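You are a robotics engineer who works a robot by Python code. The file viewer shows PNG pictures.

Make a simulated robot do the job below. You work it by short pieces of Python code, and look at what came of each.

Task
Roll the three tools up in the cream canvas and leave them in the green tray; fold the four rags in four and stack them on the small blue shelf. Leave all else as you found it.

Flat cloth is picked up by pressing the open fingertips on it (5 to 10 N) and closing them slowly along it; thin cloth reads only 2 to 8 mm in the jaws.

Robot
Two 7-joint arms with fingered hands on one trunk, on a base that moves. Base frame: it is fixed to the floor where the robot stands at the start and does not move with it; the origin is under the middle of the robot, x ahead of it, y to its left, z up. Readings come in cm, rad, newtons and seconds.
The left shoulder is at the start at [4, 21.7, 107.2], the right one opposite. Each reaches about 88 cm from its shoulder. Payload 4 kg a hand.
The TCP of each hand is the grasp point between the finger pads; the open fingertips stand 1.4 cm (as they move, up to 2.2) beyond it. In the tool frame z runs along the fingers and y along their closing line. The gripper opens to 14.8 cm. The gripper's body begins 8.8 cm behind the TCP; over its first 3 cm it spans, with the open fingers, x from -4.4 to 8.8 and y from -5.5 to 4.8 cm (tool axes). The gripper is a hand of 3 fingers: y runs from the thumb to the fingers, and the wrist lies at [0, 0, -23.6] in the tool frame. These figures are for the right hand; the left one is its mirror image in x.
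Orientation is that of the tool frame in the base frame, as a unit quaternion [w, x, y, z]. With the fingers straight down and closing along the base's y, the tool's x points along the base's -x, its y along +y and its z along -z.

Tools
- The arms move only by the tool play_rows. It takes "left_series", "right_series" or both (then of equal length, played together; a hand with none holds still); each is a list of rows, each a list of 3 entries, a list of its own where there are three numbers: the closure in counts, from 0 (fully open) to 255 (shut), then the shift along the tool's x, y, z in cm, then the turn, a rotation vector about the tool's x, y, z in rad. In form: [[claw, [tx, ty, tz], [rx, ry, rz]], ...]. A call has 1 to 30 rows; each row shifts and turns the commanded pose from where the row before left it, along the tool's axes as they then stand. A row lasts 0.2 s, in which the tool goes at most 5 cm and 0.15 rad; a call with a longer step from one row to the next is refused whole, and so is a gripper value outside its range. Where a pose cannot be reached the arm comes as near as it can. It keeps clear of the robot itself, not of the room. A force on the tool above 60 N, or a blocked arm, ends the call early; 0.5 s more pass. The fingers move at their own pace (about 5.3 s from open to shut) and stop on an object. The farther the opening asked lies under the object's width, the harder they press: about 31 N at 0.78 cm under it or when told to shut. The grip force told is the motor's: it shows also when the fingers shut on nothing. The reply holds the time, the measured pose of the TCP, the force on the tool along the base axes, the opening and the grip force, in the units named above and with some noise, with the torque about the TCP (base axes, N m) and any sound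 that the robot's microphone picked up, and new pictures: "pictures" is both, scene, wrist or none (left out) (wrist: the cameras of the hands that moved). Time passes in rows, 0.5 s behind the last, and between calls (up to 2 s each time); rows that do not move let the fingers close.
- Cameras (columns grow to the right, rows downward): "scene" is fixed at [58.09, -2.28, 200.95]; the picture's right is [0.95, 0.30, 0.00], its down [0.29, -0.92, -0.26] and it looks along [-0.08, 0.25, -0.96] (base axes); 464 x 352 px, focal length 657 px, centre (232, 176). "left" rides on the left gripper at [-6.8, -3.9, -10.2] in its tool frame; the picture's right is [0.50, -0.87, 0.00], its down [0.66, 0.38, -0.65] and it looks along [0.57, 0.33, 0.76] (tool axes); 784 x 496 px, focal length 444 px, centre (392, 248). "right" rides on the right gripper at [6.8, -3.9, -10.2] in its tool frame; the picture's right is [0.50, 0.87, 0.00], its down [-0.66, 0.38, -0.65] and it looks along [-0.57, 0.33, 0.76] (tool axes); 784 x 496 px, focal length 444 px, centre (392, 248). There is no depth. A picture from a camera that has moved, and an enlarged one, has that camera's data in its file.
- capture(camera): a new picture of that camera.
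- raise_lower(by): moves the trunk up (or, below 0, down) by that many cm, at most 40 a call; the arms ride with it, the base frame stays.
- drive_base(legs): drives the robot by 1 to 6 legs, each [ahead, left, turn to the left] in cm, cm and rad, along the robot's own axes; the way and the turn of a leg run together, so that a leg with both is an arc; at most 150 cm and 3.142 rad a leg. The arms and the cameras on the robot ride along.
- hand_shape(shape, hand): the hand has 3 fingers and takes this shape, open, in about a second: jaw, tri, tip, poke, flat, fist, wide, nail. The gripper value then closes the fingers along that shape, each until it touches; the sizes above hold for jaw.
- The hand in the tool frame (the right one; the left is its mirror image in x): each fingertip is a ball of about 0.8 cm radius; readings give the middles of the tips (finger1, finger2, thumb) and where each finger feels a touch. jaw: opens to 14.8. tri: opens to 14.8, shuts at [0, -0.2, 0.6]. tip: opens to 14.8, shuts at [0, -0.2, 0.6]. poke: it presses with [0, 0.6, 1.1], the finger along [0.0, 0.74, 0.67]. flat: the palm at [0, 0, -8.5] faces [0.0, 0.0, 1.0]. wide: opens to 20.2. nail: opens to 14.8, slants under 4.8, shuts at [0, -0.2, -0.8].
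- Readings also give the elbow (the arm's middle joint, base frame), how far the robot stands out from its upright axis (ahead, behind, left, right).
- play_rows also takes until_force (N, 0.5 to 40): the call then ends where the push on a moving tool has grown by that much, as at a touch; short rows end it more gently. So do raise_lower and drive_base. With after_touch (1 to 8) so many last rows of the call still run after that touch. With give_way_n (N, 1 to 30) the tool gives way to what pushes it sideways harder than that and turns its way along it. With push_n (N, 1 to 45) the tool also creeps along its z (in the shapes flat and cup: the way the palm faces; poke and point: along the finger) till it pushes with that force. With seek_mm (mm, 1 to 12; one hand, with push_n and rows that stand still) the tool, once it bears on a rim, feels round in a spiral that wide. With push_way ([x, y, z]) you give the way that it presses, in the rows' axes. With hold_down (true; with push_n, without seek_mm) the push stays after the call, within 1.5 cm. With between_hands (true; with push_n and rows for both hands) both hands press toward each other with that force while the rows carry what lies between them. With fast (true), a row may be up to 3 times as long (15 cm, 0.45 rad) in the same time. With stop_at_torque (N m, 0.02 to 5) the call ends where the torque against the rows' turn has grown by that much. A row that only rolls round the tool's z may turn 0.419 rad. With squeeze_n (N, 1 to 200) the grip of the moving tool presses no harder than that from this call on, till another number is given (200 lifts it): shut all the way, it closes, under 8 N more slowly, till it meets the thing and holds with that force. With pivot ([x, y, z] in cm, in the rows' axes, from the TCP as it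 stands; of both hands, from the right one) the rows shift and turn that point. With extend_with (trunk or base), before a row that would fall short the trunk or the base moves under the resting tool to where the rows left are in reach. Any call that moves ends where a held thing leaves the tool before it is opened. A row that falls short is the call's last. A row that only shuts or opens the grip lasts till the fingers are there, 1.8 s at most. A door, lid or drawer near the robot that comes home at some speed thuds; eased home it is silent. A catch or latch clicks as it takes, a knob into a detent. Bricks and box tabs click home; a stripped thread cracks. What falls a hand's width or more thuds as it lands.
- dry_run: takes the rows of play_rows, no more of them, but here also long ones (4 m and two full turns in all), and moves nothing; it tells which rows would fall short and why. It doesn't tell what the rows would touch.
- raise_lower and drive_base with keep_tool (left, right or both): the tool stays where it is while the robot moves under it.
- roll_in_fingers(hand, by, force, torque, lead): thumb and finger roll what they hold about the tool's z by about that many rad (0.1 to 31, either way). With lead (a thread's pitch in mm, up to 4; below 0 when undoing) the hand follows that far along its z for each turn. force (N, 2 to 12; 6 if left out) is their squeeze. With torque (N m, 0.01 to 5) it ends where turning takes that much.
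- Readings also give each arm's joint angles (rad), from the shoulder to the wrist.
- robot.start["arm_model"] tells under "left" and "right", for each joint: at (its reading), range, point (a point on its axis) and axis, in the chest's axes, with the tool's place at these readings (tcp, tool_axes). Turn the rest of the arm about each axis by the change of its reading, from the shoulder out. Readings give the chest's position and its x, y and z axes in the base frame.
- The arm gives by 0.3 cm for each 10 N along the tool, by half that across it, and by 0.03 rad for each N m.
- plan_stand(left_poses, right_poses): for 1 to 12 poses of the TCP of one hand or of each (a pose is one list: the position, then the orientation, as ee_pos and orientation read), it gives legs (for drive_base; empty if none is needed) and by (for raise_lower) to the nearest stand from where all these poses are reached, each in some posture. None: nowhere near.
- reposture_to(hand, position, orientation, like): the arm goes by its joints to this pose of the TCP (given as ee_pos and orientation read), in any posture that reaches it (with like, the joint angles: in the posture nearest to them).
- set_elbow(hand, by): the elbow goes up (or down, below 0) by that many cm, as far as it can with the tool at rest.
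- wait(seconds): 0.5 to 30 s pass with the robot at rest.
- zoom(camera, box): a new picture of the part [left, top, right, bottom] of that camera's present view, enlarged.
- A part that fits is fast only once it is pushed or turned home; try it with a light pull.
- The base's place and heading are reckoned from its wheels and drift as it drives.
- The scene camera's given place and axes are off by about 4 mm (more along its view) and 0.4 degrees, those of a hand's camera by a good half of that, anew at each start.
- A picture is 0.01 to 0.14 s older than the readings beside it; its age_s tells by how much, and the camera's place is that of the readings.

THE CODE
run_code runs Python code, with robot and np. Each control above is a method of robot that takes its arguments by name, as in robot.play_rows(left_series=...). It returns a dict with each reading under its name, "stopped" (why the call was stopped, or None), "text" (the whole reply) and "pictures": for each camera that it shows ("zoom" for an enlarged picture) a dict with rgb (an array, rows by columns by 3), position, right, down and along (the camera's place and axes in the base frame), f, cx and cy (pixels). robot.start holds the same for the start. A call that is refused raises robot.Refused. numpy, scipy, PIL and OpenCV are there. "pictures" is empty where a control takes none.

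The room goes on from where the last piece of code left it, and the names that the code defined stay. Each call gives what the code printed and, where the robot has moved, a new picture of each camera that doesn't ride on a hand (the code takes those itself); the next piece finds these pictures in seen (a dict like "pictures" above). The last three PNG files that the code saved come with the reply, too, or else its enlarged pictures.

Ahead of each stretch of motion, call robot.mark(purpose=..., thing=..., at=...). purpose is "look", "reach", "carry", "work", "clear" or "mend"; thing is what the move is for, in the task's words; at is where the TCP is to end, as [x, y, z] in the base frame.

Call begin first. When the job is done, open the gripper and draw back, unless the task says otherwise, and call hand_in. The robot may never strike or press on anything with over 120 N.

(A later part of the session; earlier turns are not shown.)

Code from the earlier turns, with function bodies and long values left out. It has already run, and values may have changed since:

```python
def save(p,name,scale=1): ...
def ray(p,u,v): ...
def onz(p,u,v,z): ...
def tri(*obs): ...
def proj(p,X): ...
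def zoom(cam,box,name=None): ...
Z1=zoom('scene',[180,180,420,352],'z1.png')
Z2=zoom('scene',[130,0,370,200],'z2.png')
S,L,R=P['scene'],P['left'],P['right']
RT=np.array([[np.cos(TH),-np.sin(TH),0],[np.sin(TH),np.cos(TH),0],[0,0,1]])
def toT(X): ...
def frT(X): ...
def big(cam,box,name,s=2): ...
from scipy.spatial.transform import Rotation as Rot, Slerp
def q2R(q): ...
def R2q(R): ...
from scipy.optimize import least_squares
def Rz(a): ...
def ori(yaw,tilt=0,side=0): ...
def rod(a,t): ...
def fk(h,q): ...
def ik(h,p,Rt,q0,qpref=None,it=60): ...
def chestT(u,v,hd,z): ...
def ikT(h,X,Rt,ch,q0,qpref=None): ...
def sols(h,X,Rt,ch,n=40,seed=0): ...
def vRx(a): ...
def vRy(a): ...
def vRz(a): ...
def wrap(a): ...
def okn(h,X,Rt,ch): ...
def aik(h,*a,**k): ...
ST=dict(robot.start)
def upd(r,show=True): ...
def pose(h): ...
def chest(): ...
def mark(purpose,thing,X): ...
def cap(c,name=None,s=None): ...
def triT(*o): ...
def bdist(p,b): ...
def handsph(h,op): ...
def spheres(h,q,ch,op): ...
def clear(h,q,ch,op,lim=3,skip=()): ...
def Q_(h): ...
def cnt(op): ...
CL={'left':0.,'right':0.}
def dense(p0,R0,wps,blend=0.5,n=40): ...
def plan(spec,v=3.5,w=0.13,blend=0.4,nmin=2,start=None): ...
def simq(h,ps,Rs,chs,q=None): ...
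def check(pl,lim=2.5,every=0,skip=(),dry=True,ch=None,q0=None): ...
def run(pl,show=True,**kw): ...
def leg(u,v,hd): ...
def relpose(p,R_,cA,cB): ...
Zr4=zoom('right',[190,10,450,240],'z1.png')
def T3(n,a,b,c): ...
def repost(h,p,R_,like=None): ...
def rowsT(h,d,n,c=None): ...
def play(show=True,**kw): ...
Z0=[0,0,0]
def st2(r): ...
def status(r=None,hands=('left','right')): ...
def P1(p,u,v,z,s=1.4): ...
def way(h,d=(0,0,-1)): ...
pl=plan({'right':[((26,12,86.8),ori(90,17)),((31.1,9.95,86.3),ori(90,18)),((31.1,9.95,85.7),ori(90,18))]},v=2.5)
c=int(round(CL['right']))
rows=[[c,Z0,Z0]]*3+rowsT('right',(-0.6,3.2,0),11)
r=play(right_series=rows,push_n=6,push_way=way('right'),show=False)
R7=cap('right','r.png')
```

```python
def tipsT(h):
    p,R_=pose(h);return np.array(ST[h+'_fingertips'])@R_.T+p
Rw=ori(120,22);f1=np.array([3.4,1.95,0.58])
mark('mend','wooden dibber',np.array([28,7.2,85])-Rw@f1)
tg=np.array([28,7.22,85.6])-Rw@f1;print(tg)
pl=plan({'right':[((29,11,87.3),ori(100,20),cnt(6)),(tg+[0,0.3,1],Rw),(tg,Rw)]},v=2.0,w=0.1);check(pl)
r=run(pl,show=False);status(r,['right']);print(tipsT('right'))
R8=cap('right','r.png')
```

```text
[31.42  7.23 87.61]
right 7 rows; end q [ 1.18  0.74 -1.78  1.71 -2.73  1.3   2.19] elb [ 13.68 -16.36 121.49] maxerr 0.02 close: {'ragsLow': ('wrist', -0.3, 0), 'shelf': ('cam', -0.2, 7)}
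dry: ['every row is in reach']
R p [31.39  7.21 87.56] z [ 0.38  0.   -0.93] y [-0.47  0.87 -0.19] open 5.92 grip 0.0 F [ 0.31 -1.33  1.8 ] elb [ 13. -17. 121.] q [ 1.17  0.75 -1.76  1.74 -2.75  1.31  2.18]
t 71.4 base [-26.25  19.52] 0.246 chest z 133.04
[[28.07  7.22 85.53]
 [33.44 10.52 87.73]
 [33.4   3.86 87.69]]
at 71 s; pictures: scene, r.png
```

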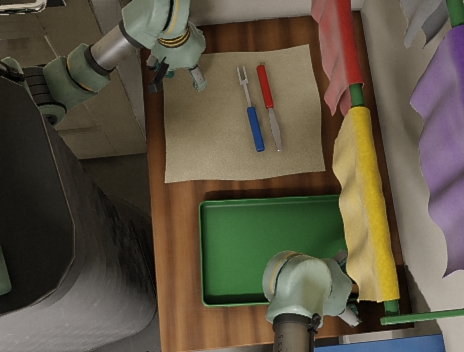

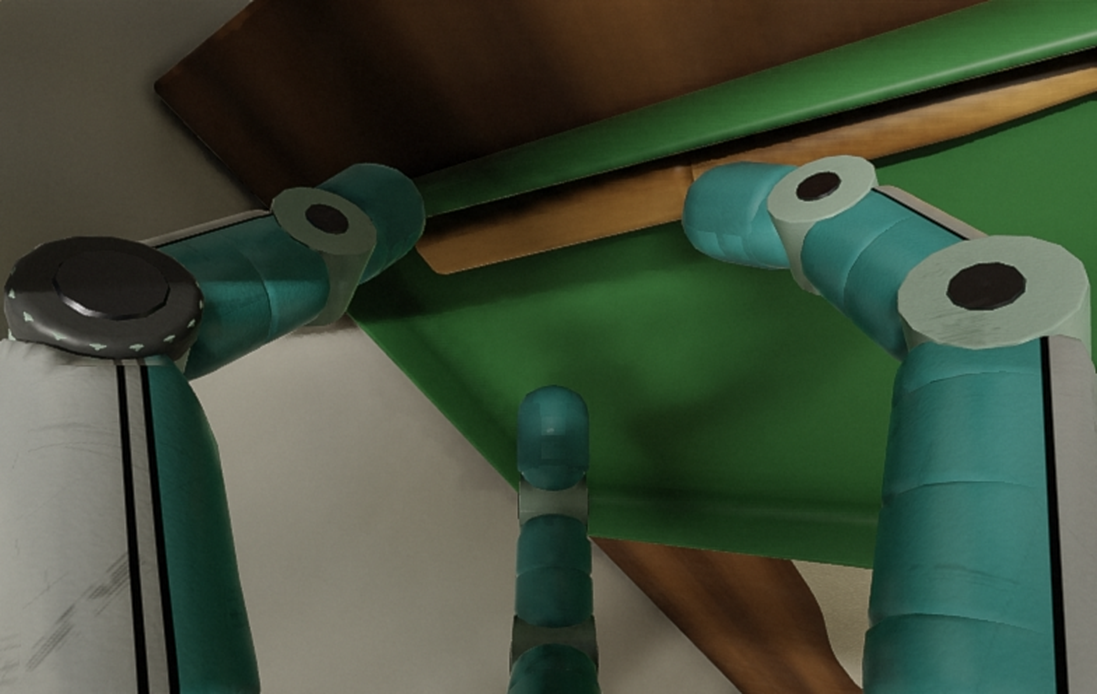

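```python
mark('work','wooden dibber',pose('right')[0]+[0,1.5,-2.1])
rows=rowsT('right',(-0.05,-0.03,-1.2),4)+rowsT('right',(0,0.9,-0.9),5)+rowsT('right',(0,0.7,0),3)
r=play(right_series=rows,until_force=12,show=False);status(r,['right']);print(tipsT('right'))
R8=cap('right','r.png')
```

```text
STOPPED: stopped in row 10 (right hand): the force on the tool changed by as much as was asked; the commanded pose now lies on the row's line, as far along as the tool got
  * right_touch [[2.93, 1.75, 1.53], None, None]
R p [31.41  7.69 86.39] z [ 0.37  0.   -0.93] y [-0.47  0.86 -0.18] open 5.77 grip 0.1 F [ 1.94 -2.34  8.5 ] elb [ 14. -16. 121.] q [ 1.16  0.73 -1.77  1.7  -2.74  1.28  2.19]
t 73.9 base [-26.24  19.52] 0.246 chest z 133.04
[[28.35  7.83 84.45]
 [33.46 11.   86.54]
 [33.42  4.35 86.5 ]]
at 74 s; pictures: scene, r.png
```

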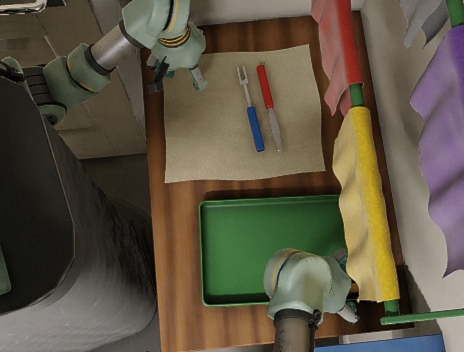

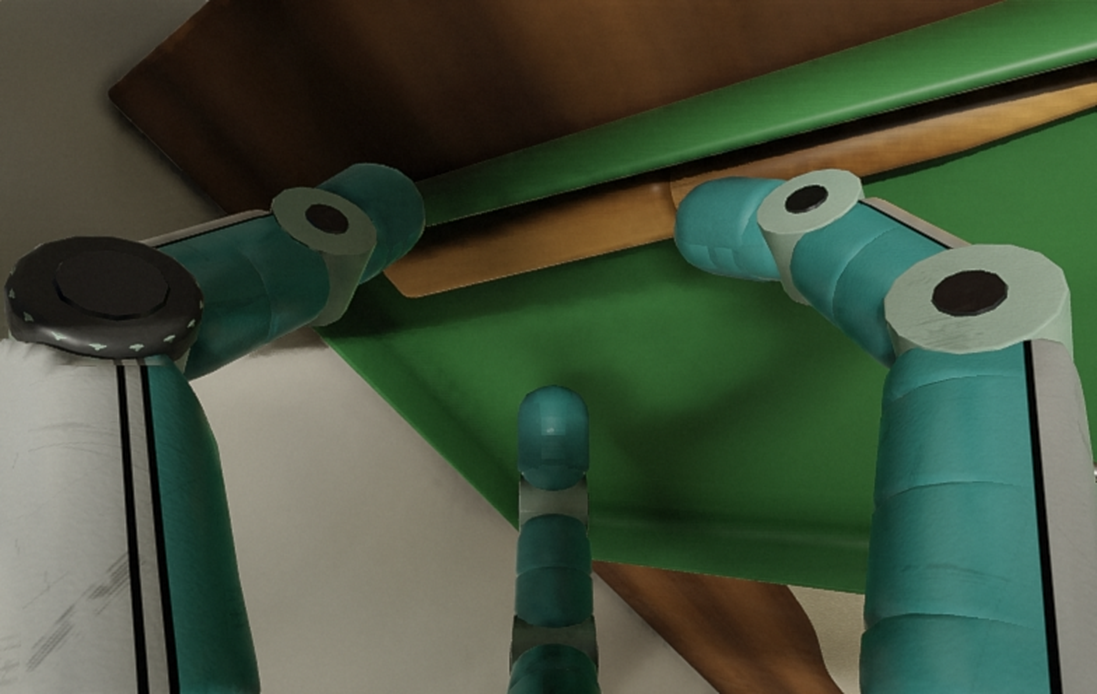

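```python
p,R_=pose('right');print('contact',p+R_@np.array(r['right_touch'][0]),'ball',tipsT('right')[0],ST['right_fingertips'],ST['right_moment'])
print('end corner',P1(R8,411,298,83.5),'left side',P1(R8,600,256,83.4),P1(R8,940,162,83.1),P1(R8,1090,113,83.1),'neck',P1(R8,670,200,83.7))
print('rim',P1(R8,700,163,84.6),P1(R8,1000,83,84.6),P1(R8,450,224,84.6))
Zx=zoom('right',[420,90,620,230],'z1.png')
```

```text
contact [28.8   7.74 83.72] ball [28.35  7.83 84.45] [[3.01, 1.91, 0.68], [-3.36, 1.88, 0.62], [0.03, -3.85, 0.62]] [0.0, 0.52, 0.12]
end corner [38.35  8.56 83.5 ] left side [31.65  8.69 83.4 ] [24.46  8.56 83.1 ] [22.39  8.32 83.1 ] neck [29.2   7.47 83.7 ]
rim [27.94  6.33 84.6 ] [23.56  6.48 84.6 ] [33.93  5.99 84.6 ]
at 74 s; pictures: z1.png
```

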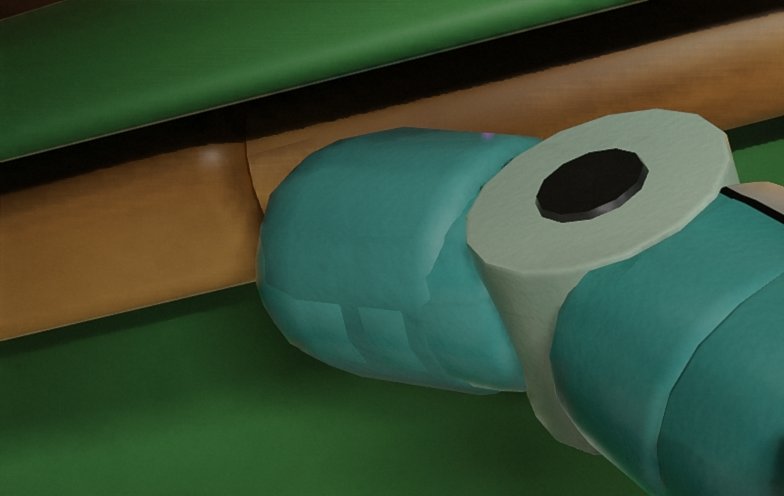

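```python
def safe(pl,lim=0.8,skip=('ragsLow',),**k):
    sims=check(pl,**k);ok=True
    for h,sm in sims.items():
        for i,(q,e,el,c) in enumerate(sm[1:],1):
            if clear(h,q,c,14.8*(1-pl[h]['cs'][i]/255),lim,skip) or e>0.6: ok=False
    print('SAFE' if ok else 'NOT SAFE');return ok
Rw=ori(116,22,-4);f1=np.array([3.36,1.92,0.6])
def ballw(b): return np.array(b,float)-Rw@f1
mark('mend','wooden dibber',ballw((18.6,7.5,83.4)))
pl=plan({'right':[(ballw((26.5,8.0,85.8)),Rw),(ballw((19,7.7,85.6)),Rw),(ballw((18.4,7.62,83.45)),Rw)]},v=2.0,w=0.1)
if safe(pl):
    r=run(pl,show=False,until_force=8);status(r,['right']);print(tipsT('right'))
    R8=cap('right','r.png');Zx=zoom('right',[400,60,620,220],'z1.png')
```

```text
right 7 rows; end q [ 1.48  0.52 -2.45  1.97 -2.84  1.23  2.97] elb [ 17.86  -9.17 127.86] maxerr 0.54 close: {'ragsLow': ('wrist', -0.1, 0), 'shelf': ('cam', 0.2, 0)}
dry: ['every row is in reach']
NOT SAFE
at 74 s; pictures: scene
```

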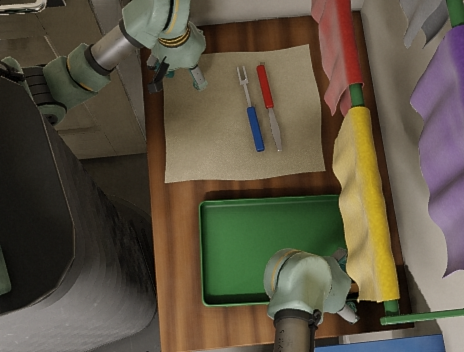

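```python
Rw=ori(117,14,-3);f1=np.array([4.55,2.62,0.58])
pl=plan({'right':[(pose('right')[0]+[-1.5,0.8,1.5],ori(119,20,-1),cnt(9)),(ballw((19,7.7,85.8)),Rw),(ballw((18.4,7.62,84.6)),Rw)]},v=2.0,w=0.1)
ok=safe(pl,lim=0.3,every=1)
```

```text
0 [ 1.16  0.72 -1.77  1.67 -2.73  1.28  2.18] [ 13.67 -15.72 120.68] 0.01 {'ragsLow': ('wrist', -0.1), 'shelf': ('cam', 0.2)}
   1 [ 1.17  0.72 -1.78  1.7  -2.72  1.31  2.19] [ 13.88 -15.59 121.04] 0.0 {'ragsLow': ('wrist', 0.2), 'shelf': ('cam', 0.6)}
   2 [ 1.19  0.72 -1.79  1.76 -2.73  1.38  2.21] [ 14.04 -15.62 121.51] 0.0 {'ragsLow': ('wrist', 1.3), 'shelf': ('cam', 1.4)}
   3 [ 1.19  0.73 -1.8   1.8  -2.72  1.42  2.22] [ 13.97 -15.87 121.66] 0.0 {'ragsLow': ('wrist', 2.3), 'shelf': ('cam', 2.3)}
   4 [ 1.19  0.73 -1.81  1.84 -2.71  1.45  2.24] [ 13.83 -16.18 121.68] 0.0 {}
   5 [ 1.18  0.74 -1.82  1.88 -2.71  1.48  2.26] [ 13.62 -16.43 121.43] 0.0 {}
   6 [ 1.16  0.74 -1.82  1.87 -2.73  1.47  2.27] [ 13.43 -16.4  120.91] 0.01 {}
right 6 rows; end q [ 1.16  0.74 -1.82  1.87 -2.73  1.47  2.27] elb [ 13.43 -16.4  120.91] maxerr 0.01 close: {'ragsLow': ('wrist', -0.1, 0), 'shelf': ('cam', 0.2, 0)}
dry: ['every row is in reach']
SAFE
at 74 s; pictures: scene
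```

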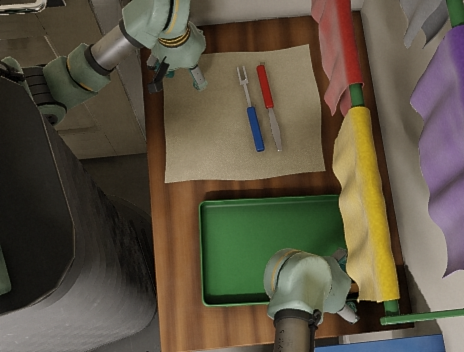

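```python
mark('mend','wooden dibber',ballw((18.4,7.62,83.4)))
r=run(pl,show=False);status(r,['right']);print(tipsT('right'))
R8=cap('right','r.png');Zx=zoom('right',[420,40,680,220],'z1.png')
```

```text
R p [23.19  7.45 86.16] z [ 0.25 -0.05 -0.97] y [-0.44  0.89 -0.16] open 9.49 grip 0.1 F [0.6 0.4 1.3] elb [ 13. -16. 121.] q [ 1.16  0.74 -1.83  1.9  -2.76  1.47  2.3 ]
t 75.8 base [-26.25  19.52] 0.246 chest z 133.1
[[18.19  7.73 84.2 ]
 [26.2  11.86 86.14]
 [25.67  2.71 86.49]]
at 76 s; pictures: scene, r.png, z1.png
```

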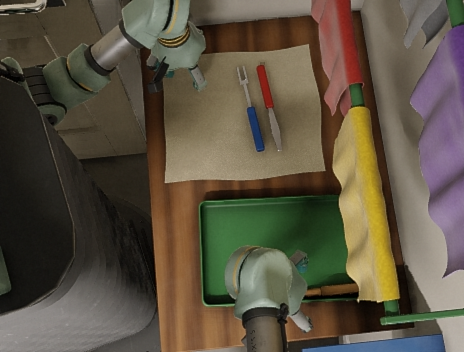

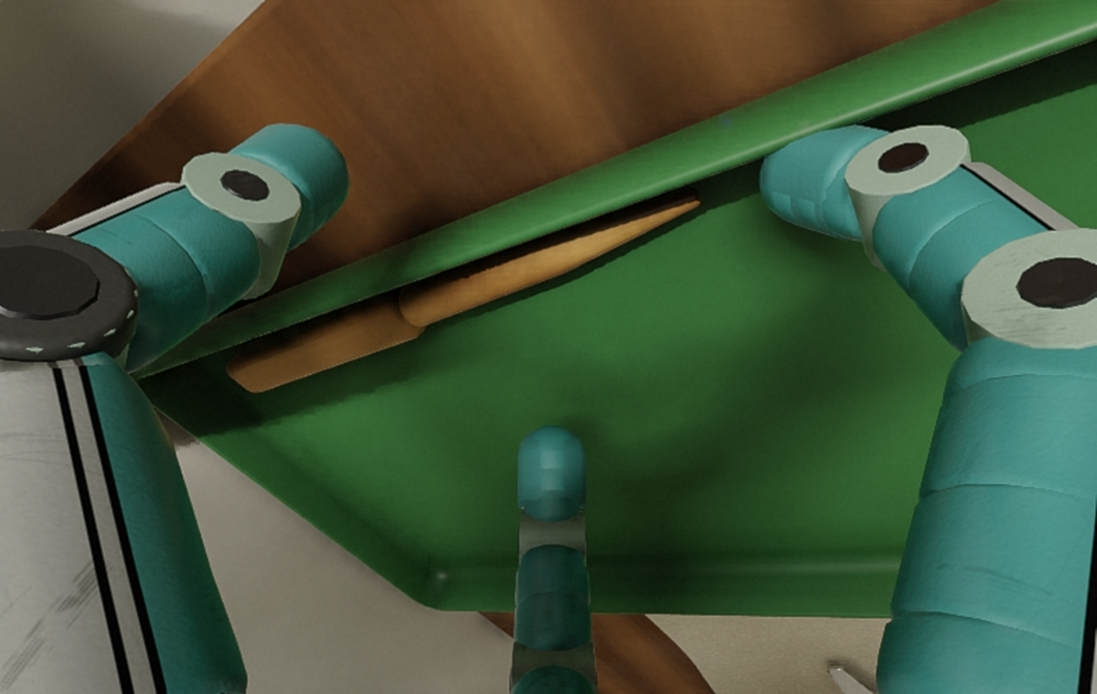

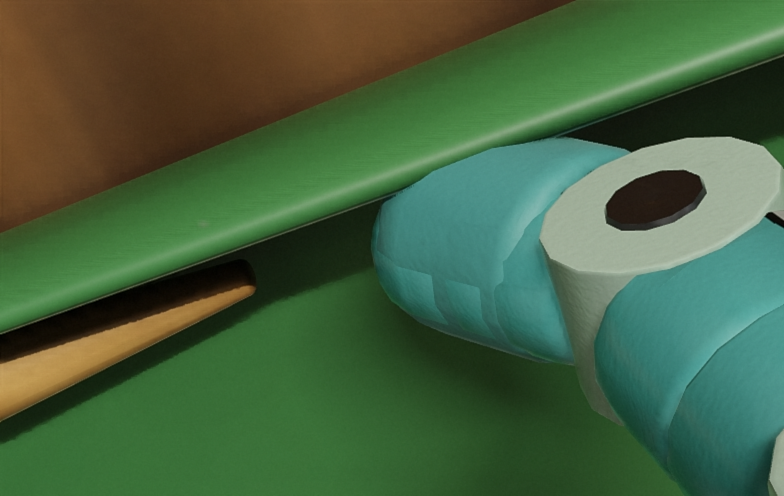

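```python
print('tip',P1(Zx,253,290,83.1,1),'rim inner',P1(Zx,250,248,84.6,1),P1(Zx,650,101,84.6,1))
print('tip tri',triT((Zx,253,290),(Zr4,379/1.5,143/1.5)))
b=tipsT('right')[0];print(proj(Zx,frT(b)),Zx['f']*0.8/np.linalg.norm(frT(b)-Zx['position']),ST['right_fingertips'])
```

```text
tip [20.35  7.98 83.1 ] rim inner [19.71  6.73 84.6 ] [16.3   6.87 84.6 ]
tip tri (array([20.21,  7.84, 83.34]), [0.06, 0.06])
[445.31 250.3 ] 75.57928185523991 [[4.58, 2.73, 0.64], [-4.63, 2.6, 0.54], [-0.03, -5.34, 0.54]]
at 76 s; pictures: none, as the robot has not moved
```

```python
b=tipsT('right')[0]
mark('work','wooden dibber',pose('right')[0]+np.array([20.5,9.5,83.35])-b)
rows=rowsT('right',np.array([18.9,7.56,83.35])-b,3)+rowsT('right',(0.75,-0.04,0),2)+rowsT('right',(0.9,2.0,0),6)
r=play(right_series=rows,until_force=10,show=False);status(r,['right']);print(tipsT('right'))
R8=cap('right','r.png')
```

```text
R p [25.5   9.22 85.32] z [ 0.25 -0.05 -0.97] y [-0.44  0.89 -0.16] open 9.11 grip 0.0 F [ 0.45 -0.73  0.3 ] elb [ 14. -14. 120.] q [ 1.15  0.68 -1.8   1.78 -2.71  1.44  2.25]
t 78.5 base [-26.24  19.52] 0.246 chest z 133.09
[[20.51  9.49 83.37]
 [28.5  13.64 85.31]
 [28.    4.48 85.64]]
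at 78 s; pictures: scene, r.png
```

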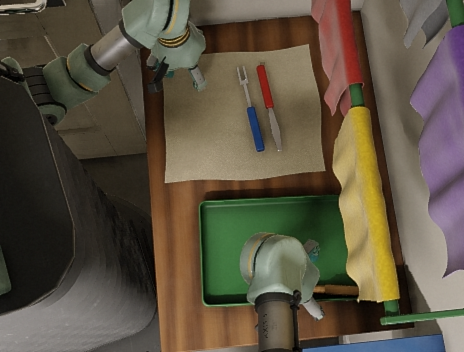

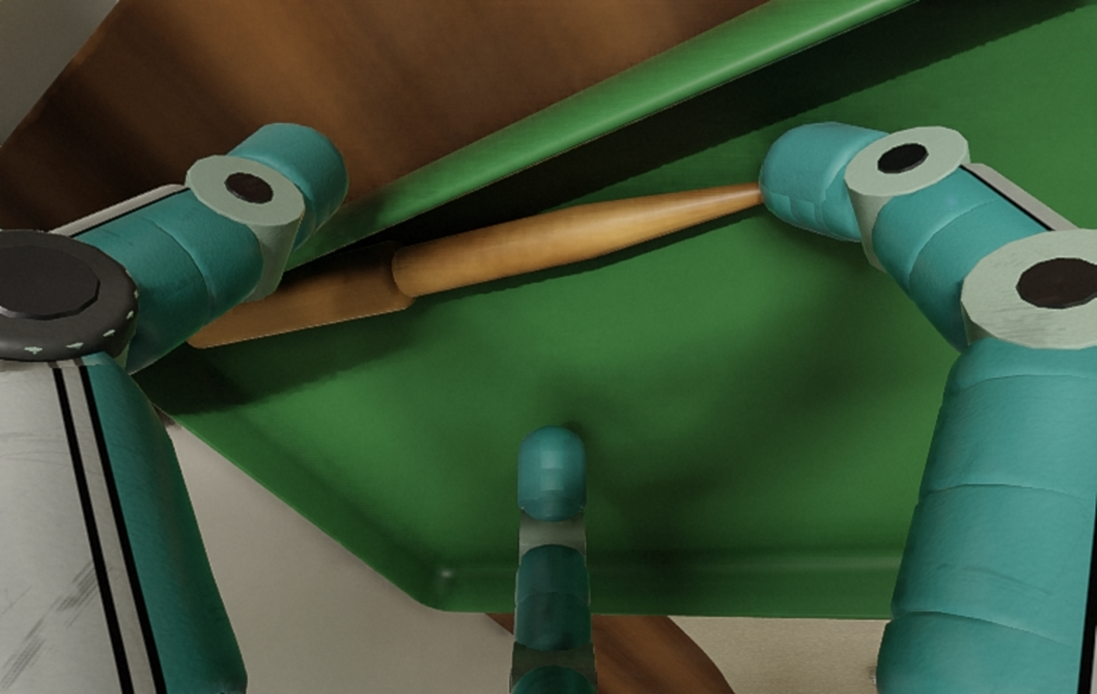

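```python
print('neck',P1(R8,400,270,83.6),'tip',P1(R8,760,193,83.15))
f1=np.array(ST['right_fingertips'][0]);Rw=pose('right')[1];Rw2=ori(117,19,-3)
bw=lambda b,R_:(np.array(b,float)-R_@f1,R_)
mark('work','wooden dibber',bw((29,8.7,83.4),Rw2)[0])
pl=plan({'right':[bw((20.1,8.2,83.4),Rw),bw((23,7.75,83.4),ori(117,16,-3)),bw((29,7.7,83.4),Rw2),bw((29,8.8,83.4),Rw2)]},v=1.0,w=0.05,blend=0.25)
if safe(pl):
    r=run(pl,show=False,until_force=10);status(r,['right']);print(tipsT('right'))
    R8=cap('right','r.png')
```

```text
neck [29.59  7.72 83.6 ] tip [21.24  9.54 83.15]
right 12 rows; end q [ 1.17  0.63 -1.76  1.5  -2.63  1.3   2.11] elb [ 14.86 -12.61 120.38] maxerr 0.01 close: {'ragsLow': ('wrist', -3.3, 11), 'shelf': ('cam', 0.7, 7)}
dry: ['every row is in reach']
NOT SAFE
at 78 s; pictures: scene
```

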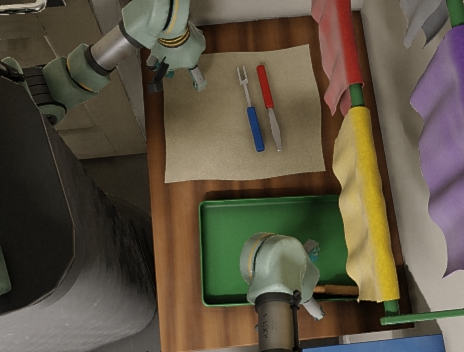

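```python
Rw2=ori(117,19,-6)
pl=plan({'right':[bw((20.1,8.2,83.4),ori(117,14,-4)),bw((23,7.75,83.4),ori(117,16,-6)),bw((28.6,7.7,83.4),Rw2),bw((28.6,8.9,83.4),Rw2)]},v=1.0,w=0.05,blend=0.25)
if safe(pl):
    r=run(pl,show=False,until_force=10);status(r,['right']);print(tipsT('right'))
    R8=cap('right','r.png')
```

```text
right 12 rows; end q [ 1.18  0.6  -1.79  1.5  -2.66  1.36  2.11] elb [ 15.31 -11.49 120.55] maxerr 0.01 close: {'ragsLow': ('wrist', -2.9, 11), 'shelf': ('cam', 1.3, 8)}
dry: ['every row is in reach']
SAFE
R p [33.48  8.77 85.72] z [ 0.32 -0.11 -0.94] y [-0.43  0.87 -0.25] open 9.11 grip 0.0 F [ 0.07 -1.12  0.7 ] elb [ 15. -12. 121.] q [ 1.19  0.6  -1.79  1.52 -2.66  1.37  2.12]
t 83.0 base [-26.25  19.52] 0.246 chest z 133.14
[[28.65  8.87 83.37]
 [36.45 13.2  85.66]
 [35.97  4.08 86.53]]
at 83 s; pictures: scene, r.png
```

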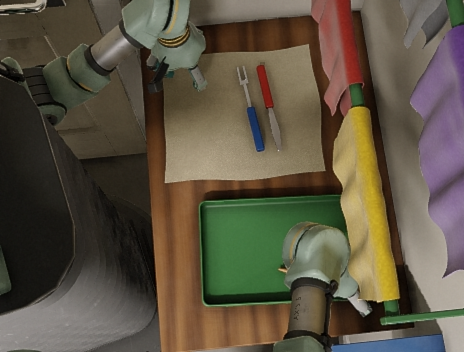

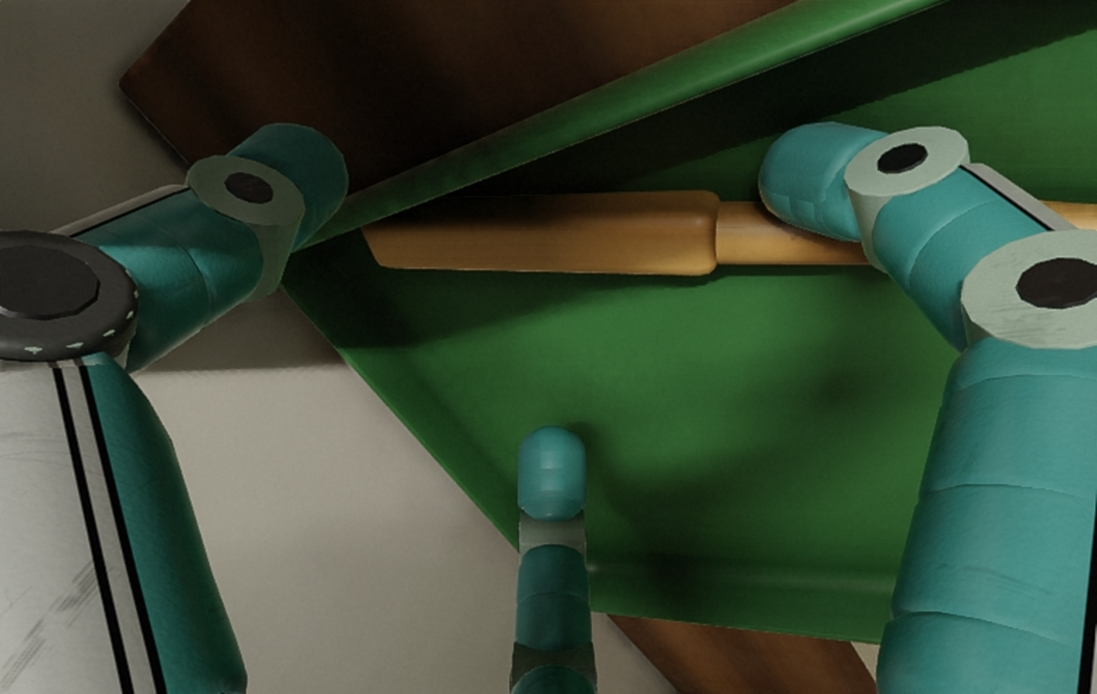

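```python
a=P1(R8,718,233,83.1);b=P1(R8,420,234,83.1);c_=P1(R8,860,234,83.1);print(a,b,c_)
d=(b-c_)/np.linalg.norm(b-c_);print(np.degrees(np.arctan2(d[1],d[0])))
g=a-d*2.9;print('grip',g)
yaw=76;Rg=ori(yaw,4);tg=g+0.7*Rg[:,1];tg[2]=84.9
pl=plan({'right':[(pose('right')[0]+[-2.5,0.8,2.5],ori(112,17,-5),cnt(4.2)),(tg+[-1,0.2,2.2],ori(yaw+4,7)),(tg,Rg)]},v=2,w=0.09);ok=safe(pl,every=2)
```

```text
[30.55  9.55 83.1 ] [37.7   7.01 83.1 ] [27.99 10.49 83.1 ]
-19.741246553277133
grip [27.82 10.53 83.1 ]
   0 [ 1.19  0.59 -1.79  1.5  -2.65  1.37  2.11] [ 15.4  -11.28 120.61] 0.01 {'ragsLow': ('wrist', -3.0)}
   2 [ 1.21  0.62 -1.77  1.61 -2.65  1.44  2.19] [ 15.38 -12.31 121.49] 0.0 {'ragsLow': ('wrist', -1.8)}
   4 [ 1.19  0.63 -1.72  1.63 -2.63  1.48  2.3 ] [ 15.14 -12.56 121.06] 0.0 {'ragsLow': ('wrist', -1.5)}
   6 [ 1.15  0.63 -1.67  1.63 -2.6   1.5   2.41] [ 14.77 -12.71 120.26] 0.0 {'ragsLow': ('wrist', -1.6)}
   8 [ 1.11  0.64 -1.61  1.62 -2.57  1.52  2.53] [ 14.29 -12.98 119.35] 0.0 {'ragsLow': ('wrist', -1.7)}
   10 [ 1.07  0.62 -1.55  1.55 -2.51  1.5   2.6 ] [ 13.83 -12.54 118.  ] 0.0 {'ragsLow': ('wrist', -2.8)}
right 11 rows; end q [ 1.05  0.6  -1.54  1.49 -2.49  1.49  2.58] elb [ 13.79 -12.01 117.52] maxerr 0.02 close: {'ragsLow': ('wrist', -3.7, 11)}
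dry: ['every row is in reach']
SAFE
at 83 s; pictures: scene
```

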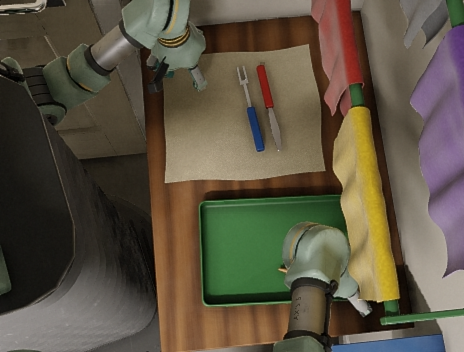

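```python
g=a-d*3.4;yaw=71;Rg=ori(yaw,6);tg=g+0.7*Rg[:,1];tg[2]=84.7
mark('reach','wooden dibber',tg-[0,0,0.6])
pl=plan({'right':[(pose('right')[0]+[-2.5,0.6,2.5],ori(112,17,-5),cnt(4.0)),(tg+[-0.6,0.2,2.2],ori(yaw+3,8)),(tg,Rg)]},v=2,w=0.09)
if safe(pl):
    r=run(pl,show=False)
    r=play(right_series=rowsT('right',(0,0,-1.2),5),until_force=3,show=False);status(r,['right']);print(tipsT('right'))
    R8=cap('right','r.png')
```

```text
right 12 rows; end q [ 1.03  0.61 -1.52  1.53 -2.55  1.5   2.71] elb [ 13.34 -12.39 116.92] maxerr 0.01 close: {'ragsLow': ('wrist', -3.0, 0)}
dry: ['every row is in reach']
SAFE
STOPPED: stopped in row 5 (right hand): the force on the tool changed by as much as was asked; the commanded pose now lies on the row's line, as far along as the tool got
  * right_touch [[2.55, 0.89, 1.54], None, None]
R p [27.52 11.43 84.11] z [ 0.1   0.   -0.99] y [0.32 0.95 0.04] open 4.09 grip 0.1 F [-0.38  0.38  2.1 ] elb [ 13. -12. 117.] q [ 1.02  0.62 -1.52  1.55 -2.56  1.49  2.72]
t 87.4 base [-26.25  19.52] 0.246 chest z 133.07
[[25.77 13.51 83.36]
 [30.27 11.89 83.73]
 [26.76  8.72 83.37]]
at 87 s; pictures: scene, r.png
```

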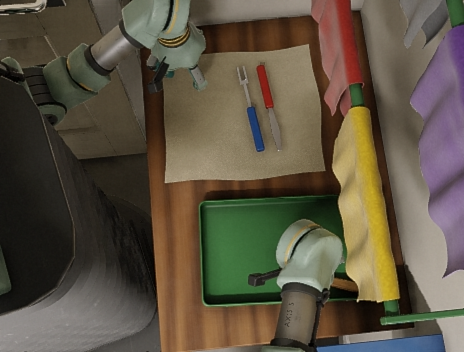

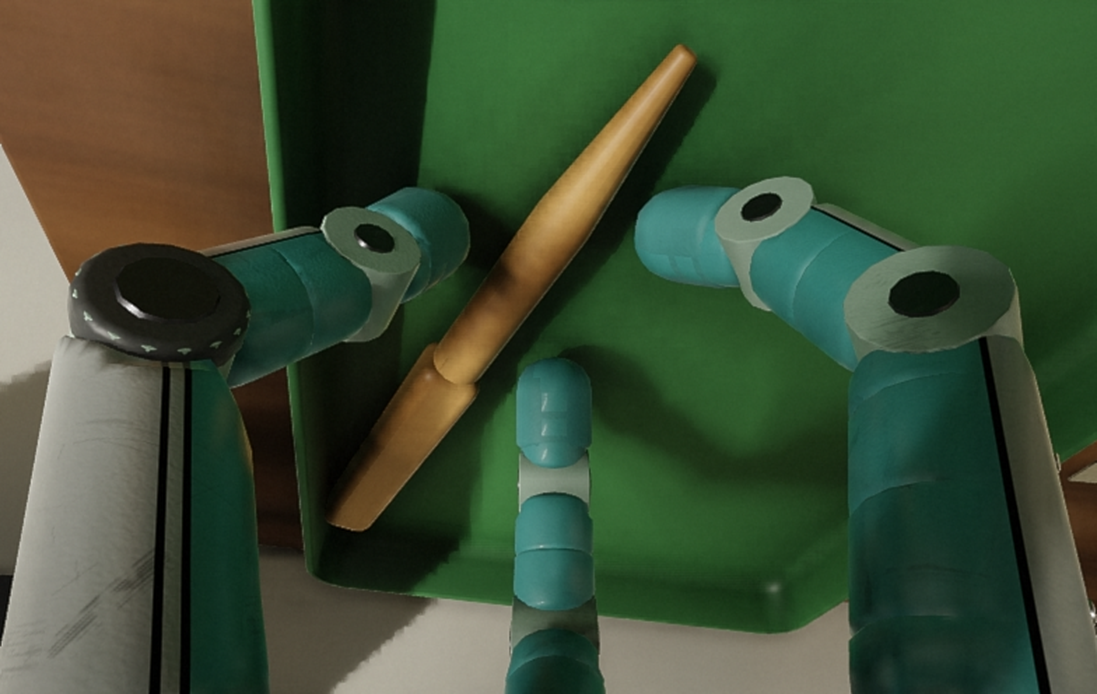

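```python
r=play(right_series=[[255,Z0,Z0],[255,[0,0,0.1],Z0],[255,Z0,Z0],[255,Z0,Z0]],squeeze_n=10,show=False);status(r,['right']);print(ST['right_fingertips'])
Rg=pose('right')[1];p0=pose('right')[0]
mark('carry','wooden dibber',(17.3,41.3,83.7))
pl=plan({'right':[(p0+[-0.5,0.3,1.3],Rg),(p0+[-6,2.5,2],Rg)]},v=1.8)
r=run(pl,show=False);status(r,['right'])
R8=cap('right','r.png');S4=cap('scene');Zs=zoom('scene',[150,30,350,190],'z1.png')
```

```text
* left_mean force [-0.62, 1.24, 1.72]
  * right_mean force [-0.22, 0.22, 3.02]
  * right_touch [None, [-0.13, 0.17, 0.81], [-0.03, -1.11, 0.78]]
R p [27.54 11.39 84.12] z [ 0.1   0.   -0.99] y [0.32 0.95 0.03] open 1.46 grip 5.3 F [-0.28  0.12  3.2 ] elb [ 13. -12. 117.] q [ 1.02  0.62 -1.52  1.54 -2.57  1.49  2.72]
t 90.1 base [-26.25  19.52] 0.246 chest z 133.07
[[1.03, 0.55, 0.28], [-0.42, 0.47, 0.39], [-0.03, -1.63, 0.5]]
STOPPED: stopped in row 5 (right hand): the held thing left the tool; the commanded pose is now the measured one
R p [22.82 13.37 85.85] z [ 0.11 -0.   -0.99] y [0.32 0.95 0.03] open 0.19 grip 0.2 F [ 0.51 -0.33  0.1 ] elb [ 13. -13. 117.] q [ 1.02  0.63 -1.55  1.75 -2.66  1.6   2.86]
t 91.5 base [-26.24  19.52] 0.246 chest z 133.07
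at 91 s; pictures: scene, r.png, z1.png
```

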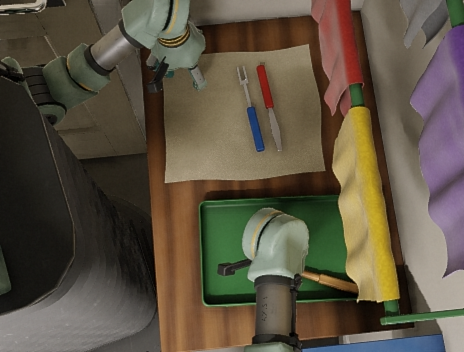

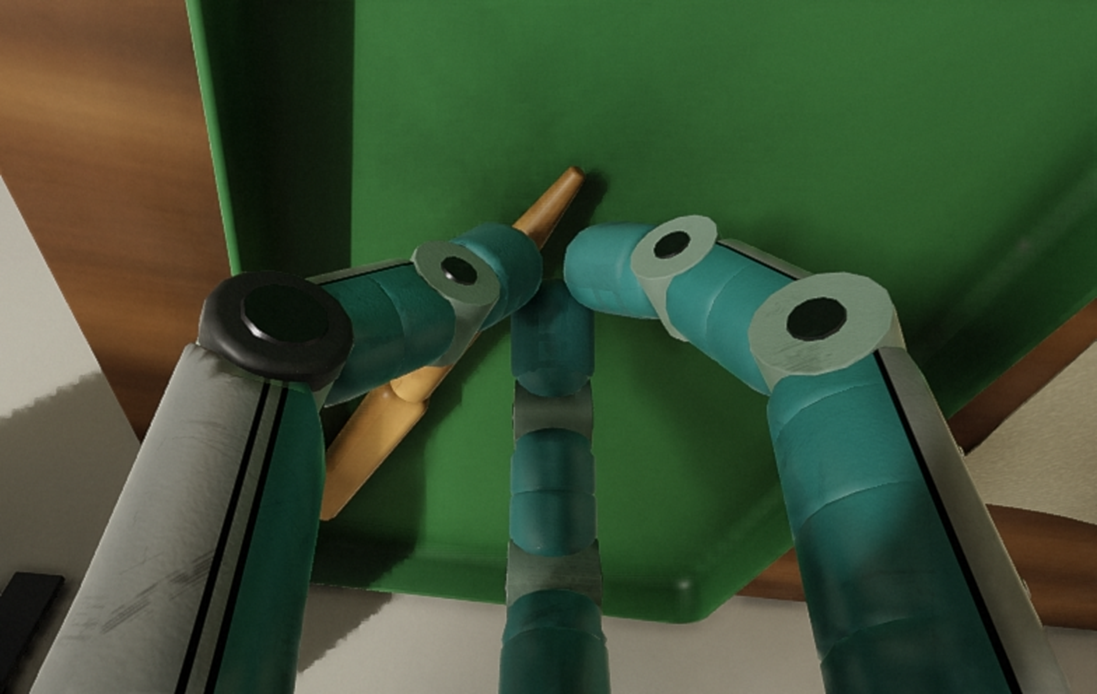

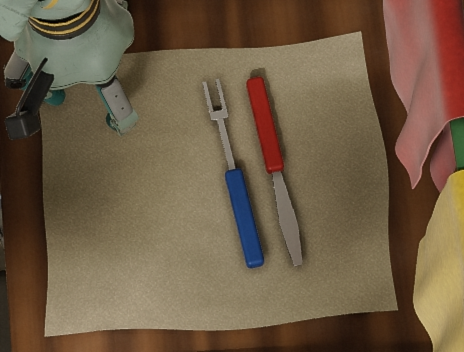

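```python
t_=P1(R8,576,172,83.15);n_=P1(R8,411,391,83.1);print(t_,n_)
d=(n_-t_)/np.linalg.norm(n_-t_);an=np.degrees(np.arctan2(d[1],d[0]));print(an)
g=n_-d*2.8;Rg=ori(90+an,6);tg=g+0.65*Rg[:,1];tg[2]=84.2;print(tg)
mark('mend','wooden dibber',tg)
pl=plan({'right':[(tg*[1,1,0]+[-1.5,0.5,86],Rg,cnt(3.8)),(tg*[1,1,0]+[0,0,85.8],Rg),(tg,Rg)]},v=0.8,w=0.05)
if safe(pl):
    r=run(pl,show=False,until_force=5);status(r,['right']);print(tipsT('right'))
    R8=cap('right','r.png')
```

```text
[21.1  13.55 83.15] [29.57 10.23 83.1 ]
-21.380315548220025
[27.2  11.86 84.2 ]
right 9 rows; end q [ 1.01  0.6  -1.51  1.53 -2.58  1.51  2.75] elb [ 13.1  -12.02 116.26] maxerr 0.01 close: {'ragsLow': ('wrist', -2.1, 7)}
dry: ['every row is in reach']
SAFE
R p [27.22 11.85 84.25] z [ 0.1  -0.   -0.99] y [0.36 0.93 0.03] open 3.81 grip 0.0 F [-0.49 -0.12  0.6 ] elb [ 13. -12. 116.] q [ 1.    0.61 -1.5   1.55 -2.58  1.52  2.75]
t 94.4 base [-26.25  19.52] 0.246 chest z 133.07
[[25.64 14.03 83.54]
 [30.01 12.23 83.92]
 [26.25  9.31 83.56]]
at 94 s; pictures: scene, r.png
```

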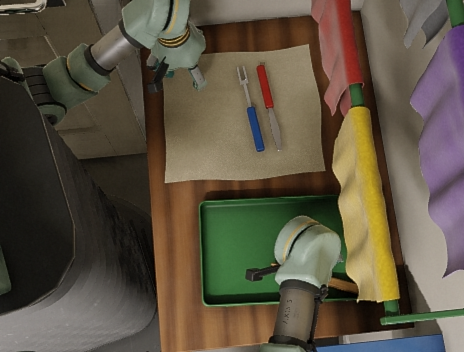

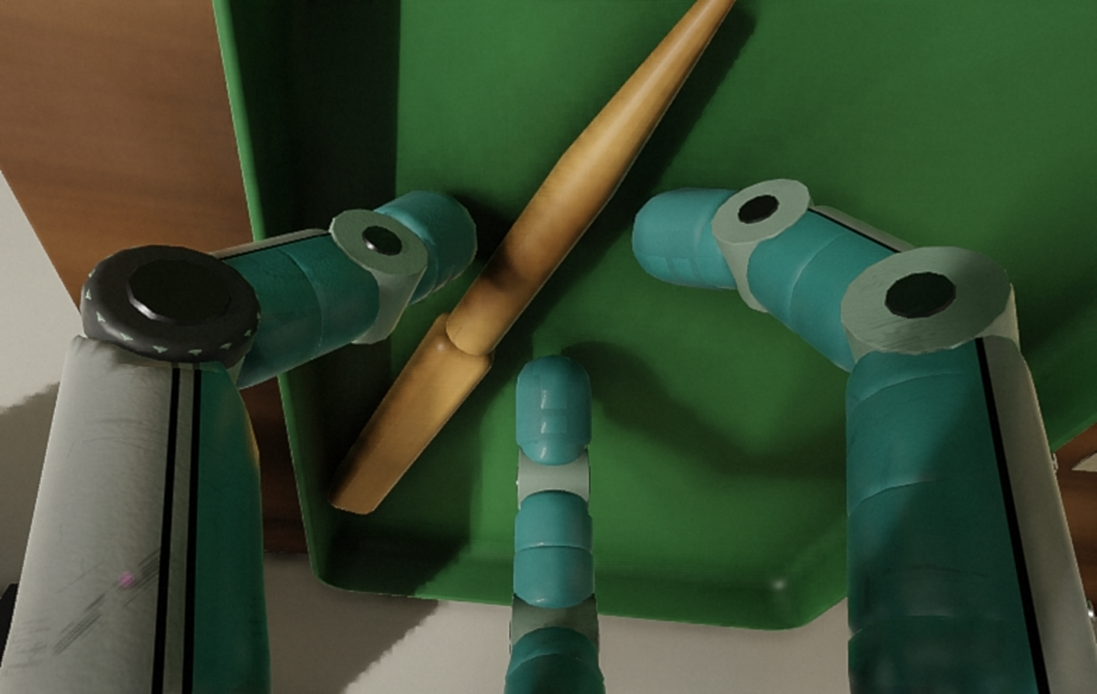

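```python
r=play(right_series=[[255,[0,0,0.1],Z0],[255,[0,0,0.12],Z0],[255,Z0,Z0]],squeeze_n=4,show=False);status(r,['right']);print(ST['right_fingertips'])
p0=pose('right')[0];z=p0[2]+0.03
mark('work','wooden dibber',(20,14.5,z))
pl=plan({'right':[((20,14.5,z),ori(86,3))]},v=1.3,w=0.06)
if safe(pl):
    r=run(pl,show=False);status(r,['right']);print(tipsT('right'))
    R8=cap('right','r.png')
```

```text
* right_touch [[1.37, 0.28, 1.4], [-1.04, 0.13, 0.85], [0.11, -1.23, 0.99]]
R p [27.17 12.01 84.09] z [ 0.1   0.   -0.99] y [0.36 0.93 0.04] open 1.33 grip 0.0 F [-0.67  1.48  3.1 ] elb [ 13. -12. 116.] q [ 1.    0.61 -1.5   1.55 -2.59  1.51  2.76]
t 95.7 base [-26.25  19.52] 0.246 chest z 133.07
[[1.35, 0.65, 0.77], [-1.05, 0.75, 0.69], [-0.02, -1.76, 0.72]]
right 7 rows; end q [ 1.01  0.59 -1.61  1.72 -2.61  1.56  2.65] elb [ 13.14 -11.53 116.09] maxerr 0.01 close: {'ragsLow': ('wrist', -1.8, 0)}
dry: ['every row is in reach']
SAFE
  * right_touch [[0.51, 0.16, 0.72], [-0.3, 0.24, 0.68], [0.01, -1.22, 0.73]]
R p [20.05 14.36 84.02] z [ 0.05 -0.   -1.  ] y [0.07 1.   0.  ] open 1.18 grip 4.5 F [ 1.1  -0.47  1.2 ] elb [ 13. -12. 116.] q [ 1.01  0.59 -1.6   1.75 -2.63  1.57  2.66]
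t 97.8 base [-26.25  19.52] 0.246 chest z 133.07
[[19.31 15.01 83.47]
 [20.71 14.78 83.52]
 [20.   12.49 83.42]]
at 98 s; pictures: scene, r.png
```

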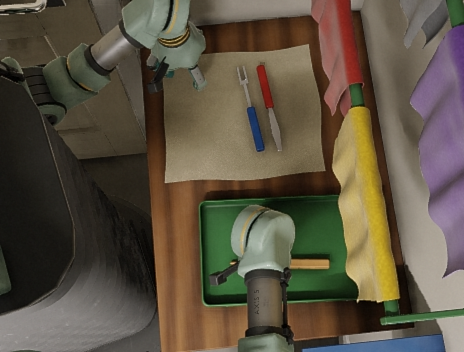

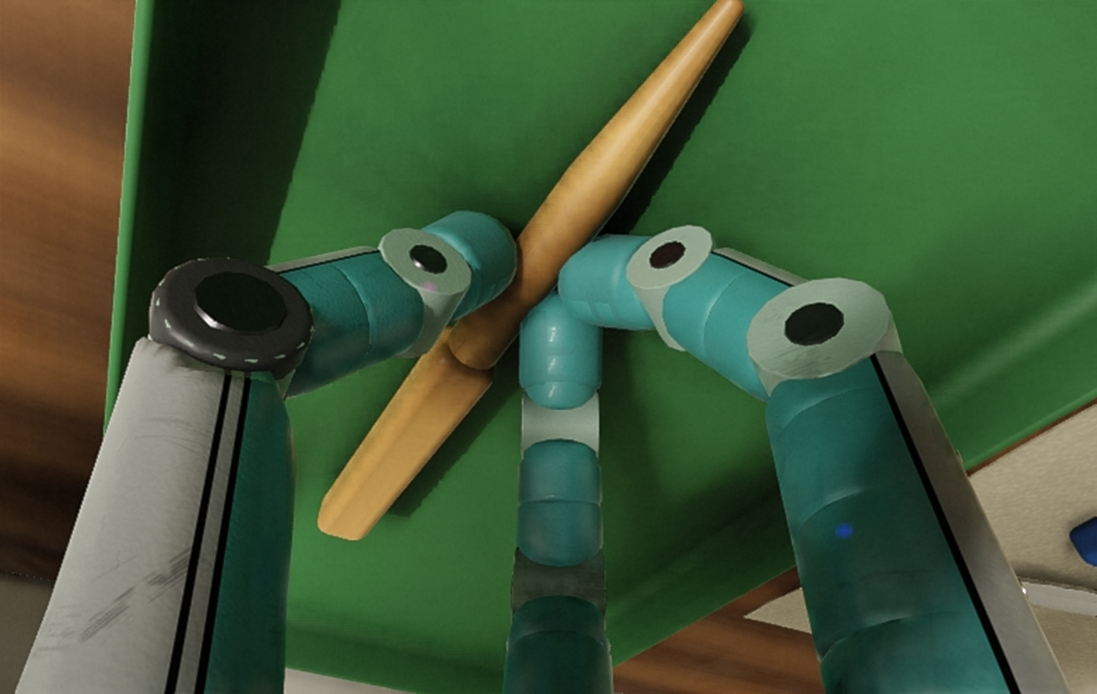

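```python
p0=pose('right')[0];Rg=ori(86,0)
tg=np.array([p0[0],p0[1],0])+4.4*np.array([np.cos(np.radians(-4)),np.sin(np.radians(-4)),0])+0.1*Rg[:,1];tg[2]=84.15
mark('reach','wooden dibber',tg)
r=play(right_series=[[cnt(4),[0,0,-0.15],Z0],[cnt(4),Z0,Z0]],show=False)
pl=plan({'right':[(tg,Rg)]},v=1.6)
r=run(pl,show=False);status(r,['right']);print(tipsT('right'))
R8=cap('right','r.png')
```

```text
R p [24.49 14.2  84.15] z [-0.  0. -1.] y [0.07 1.   0.  ] open 4.03 grip 0.0 F [-1.1   0.47  0.8 ] elb [ 14. -10. 117.] q [ 1.04  0.56 -1.56  1.54 -2.47  1.54  2.47]
t 100.2 base [-26.24  19.52] 0.246 chest z 133.07
[[22.06 15.76 83.51]
 [27.01 15.46 83.56]
 [24.21 11.39 83.55]]
at 100 s; pictures: scene, r.png
```

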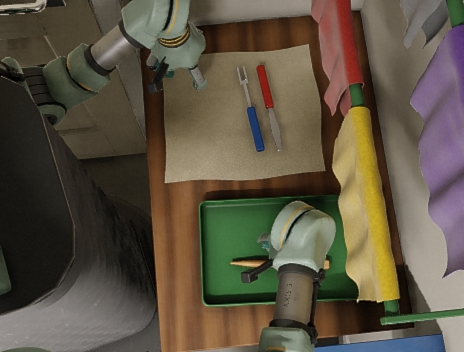

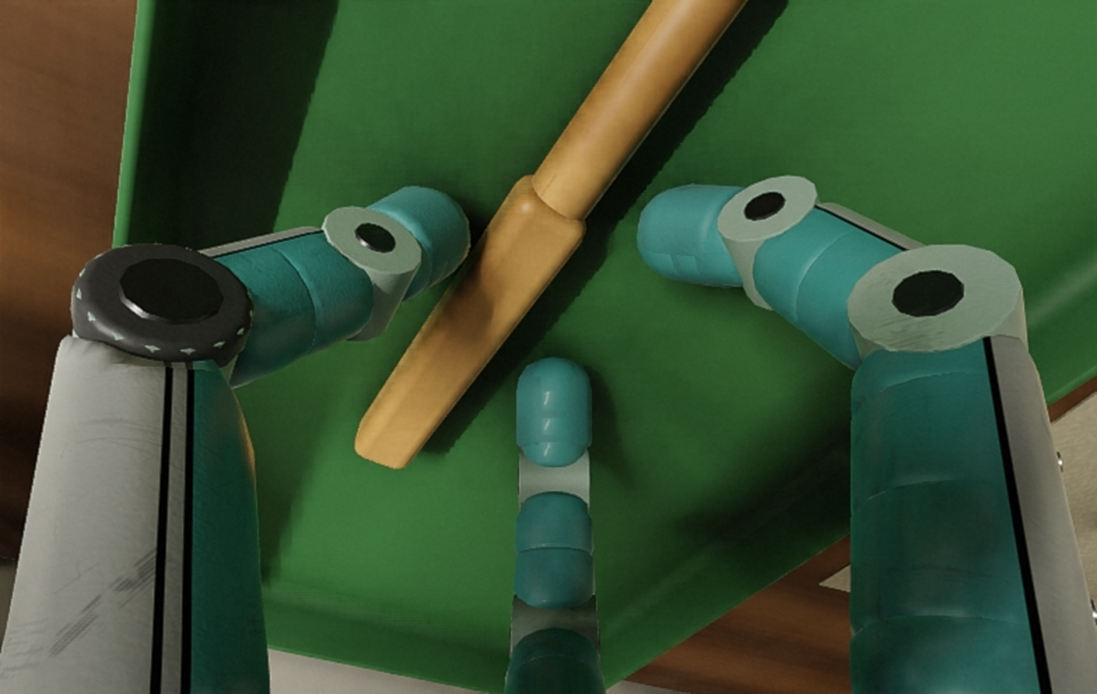

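```python
r=play(right_series=[[255,[0,0,0.15],Z0],[255,Z0,Z0],[255,Z0,Z0],[255,Z0,Z0]],squeeze_n=12,show=False);status(r,['right']);print(ST['right_fingertips'])
O0=np.array([45.8,-4.9,0]);Sp=RT.T@(np.array(S['position'])-O0);SR=RT.T@np.column_stack([S['right'],S['down'],S['along']])
obs=[(Z1,243,99,(28.07,20.64,83.25)),(Z1,280,97,(31.44,20.65,83.2)),(Z1,195,172,(22.8,14.27,83.15)),(Z1,176,246,(20.28,7.74,83.15)),(Z1,272,237,(29.2,7.6,83.7)),
(Z2,365,300,(33.25,30.12,82.1)),(Z2,335,78,(33.5,56.5,82.1)),(S,164.5,183,(3.05,31.0,82.1)),(Z2,36,55,(0.45,62.55,82.05)),(S,414.5,327.5,(44.9,0.13,82.05)),(S,356.5,301.5,(30.3,3.8,109.2)),(S,333,114.5,(30.9,30.9,110.3))]
def sres(x):
    R_=Rot.from_rotvec(x[3:]).as_matrix()@SR;p=Sp+x[:3];e=[]
    for pic,u,v,X in obs:
        d=R_.T@(np.array(X)-p);e+=[(d[0]-d[2]*(u-pic['cx'])/pic['f'])/0.2,(d[1]-d[2]*(v-pic['cy'])/pic['f'])/0.2]
    return np.r_[e,x[:3]/[0.4,0.4,0.8],x[3:]/0.007]
x=least_squares(sres,np.zeros(6)).x;print(x[:3],np.degrees(x[3:]),(sres(x)[:-6]*0.2).reshape(-1,2).T)
SC=(Sp+x[:3],Rot.from_rotvec(x[3:]).as_matrix()@SR)
def camT(p):
    if abs(p['position'][2]-200.95)<0.01: return SC
    return toT(p['position']),RT.T@np.column_stack([p['right'],p['down'],p['along']])
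def rayT(p,u,v):
    o,R_=camT(p);d=R_@np.array([(u-p['cx'])/p['f'],(v-p['cy'])/p['f'],1]);return o,d/np.linalg.norm(d)
def PZ(p,u,v,z,s=1):
    o,d=rayT(p,u/s,v/s);return o+d*(z-o[2])/d[2]
def PU(p,u,v,U,s=1):
    o,d=rayT(p,u/s,v/s);return o+d*(U-o[0])/d[0]
def triT(*ob):
    A=np.zeros((3,3));b=np.zeros(3);L_=[]
    for t in ob:
        s=t[3] if len(t)>3 else 1;o,d=rayT(t[0],t[1]/s,t[2]/s);M=np.eye(3)-np.outer(d,d);A+=M;b+=M@o;L_.append((o,M))
    x=np.linalg.solve(A,b);return x,[round(float(np.linalg.norm(M@(x-o))),2) for o,M in L_]
def projT(p,X):
    o,R_=camT(p);d=R_.T@(np.array(X,float)-o);return np.array([p['cx']+p['f']*d[0]/d[2],p['cy']+p['f']*d[1]/d[2]])
for n,(u,v) in dict(blueEnd=(256,267),blueNeck=(233,170),forkTip=(211,80),redEnd=(255,78),redNeck=(276,172),redTip=(297,265)).items(): print(n,PZ(Zs,u,v,83))
for u,v in[(45,335),(44,240),(43,160),(361,32),(372,100),(387,190),(392,250),(398,310),(260,326)]: print(PZ(Zs,u,v,82.1))
```

```text
* left_mean force [-0.68, 1.21, 1.73]
  * right_mean force [-0.64, 0.19, 0.69]
  * right_touch [[0.67, 0.38, 0.34], [-0.53, 0.4, 0.39], [-0.03, -1.32, 0.68]]
R p [24.51 14.21 84.04] z [-0.  0. -1.] y [0.07 1.   0.  ] open 1.98 grip 12.3 F [-0.47  0.42  0.6 ] elb [ 14. -10. 117.] q [ 1.05  0.56 -1.58  1.53 -2.46  1.52  2.48]
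t 101.7 base [-26.25  19.52] 0.246 chest z 133.09
[[0.87, 0.88, 0.24], [-0.61, 0.89, 0.18], [0.06, -1.76, 0.61]]
[ 0.22  0.27 -0.25] [ 0.39  0.06 -0.21] [[-0.11 -0.26 -0.05 -0.03  0.13 -0.07 -0.13 -0.    0.24 -0.01  0.11  0.22]
 [ 0.08 -0.07  0.07  0.04  0.03  0.07 -0.12 -0.17  0.12 -0.07  0.   -0.07]]
blueEnd [21.61 34.87 83.  ]
blueNeck [20.62 43.89 83.  ]
forkTip [19.61 52.58 83.  ]
redEnd [23.51 52.37 83.  ]
redNeck [24.32 43.32 83.  ]
redTip [25.11 34.69 83.  ]
[ 3.15 30.96 82.1 ]
[ 3.69 39.47 82.1 ]
[ 4.16 46.88 82.1 ]
[33.62 56.3  82.1 ]
[33.71 49.6  82.1 ]
[33.87 41.01 82.1 ]
[33.54 35.49 82.1 ]
[33.3  30.09 82.1 ]
[21.42 29.88 82.1 ]
at 102 s; pictures: scene
```

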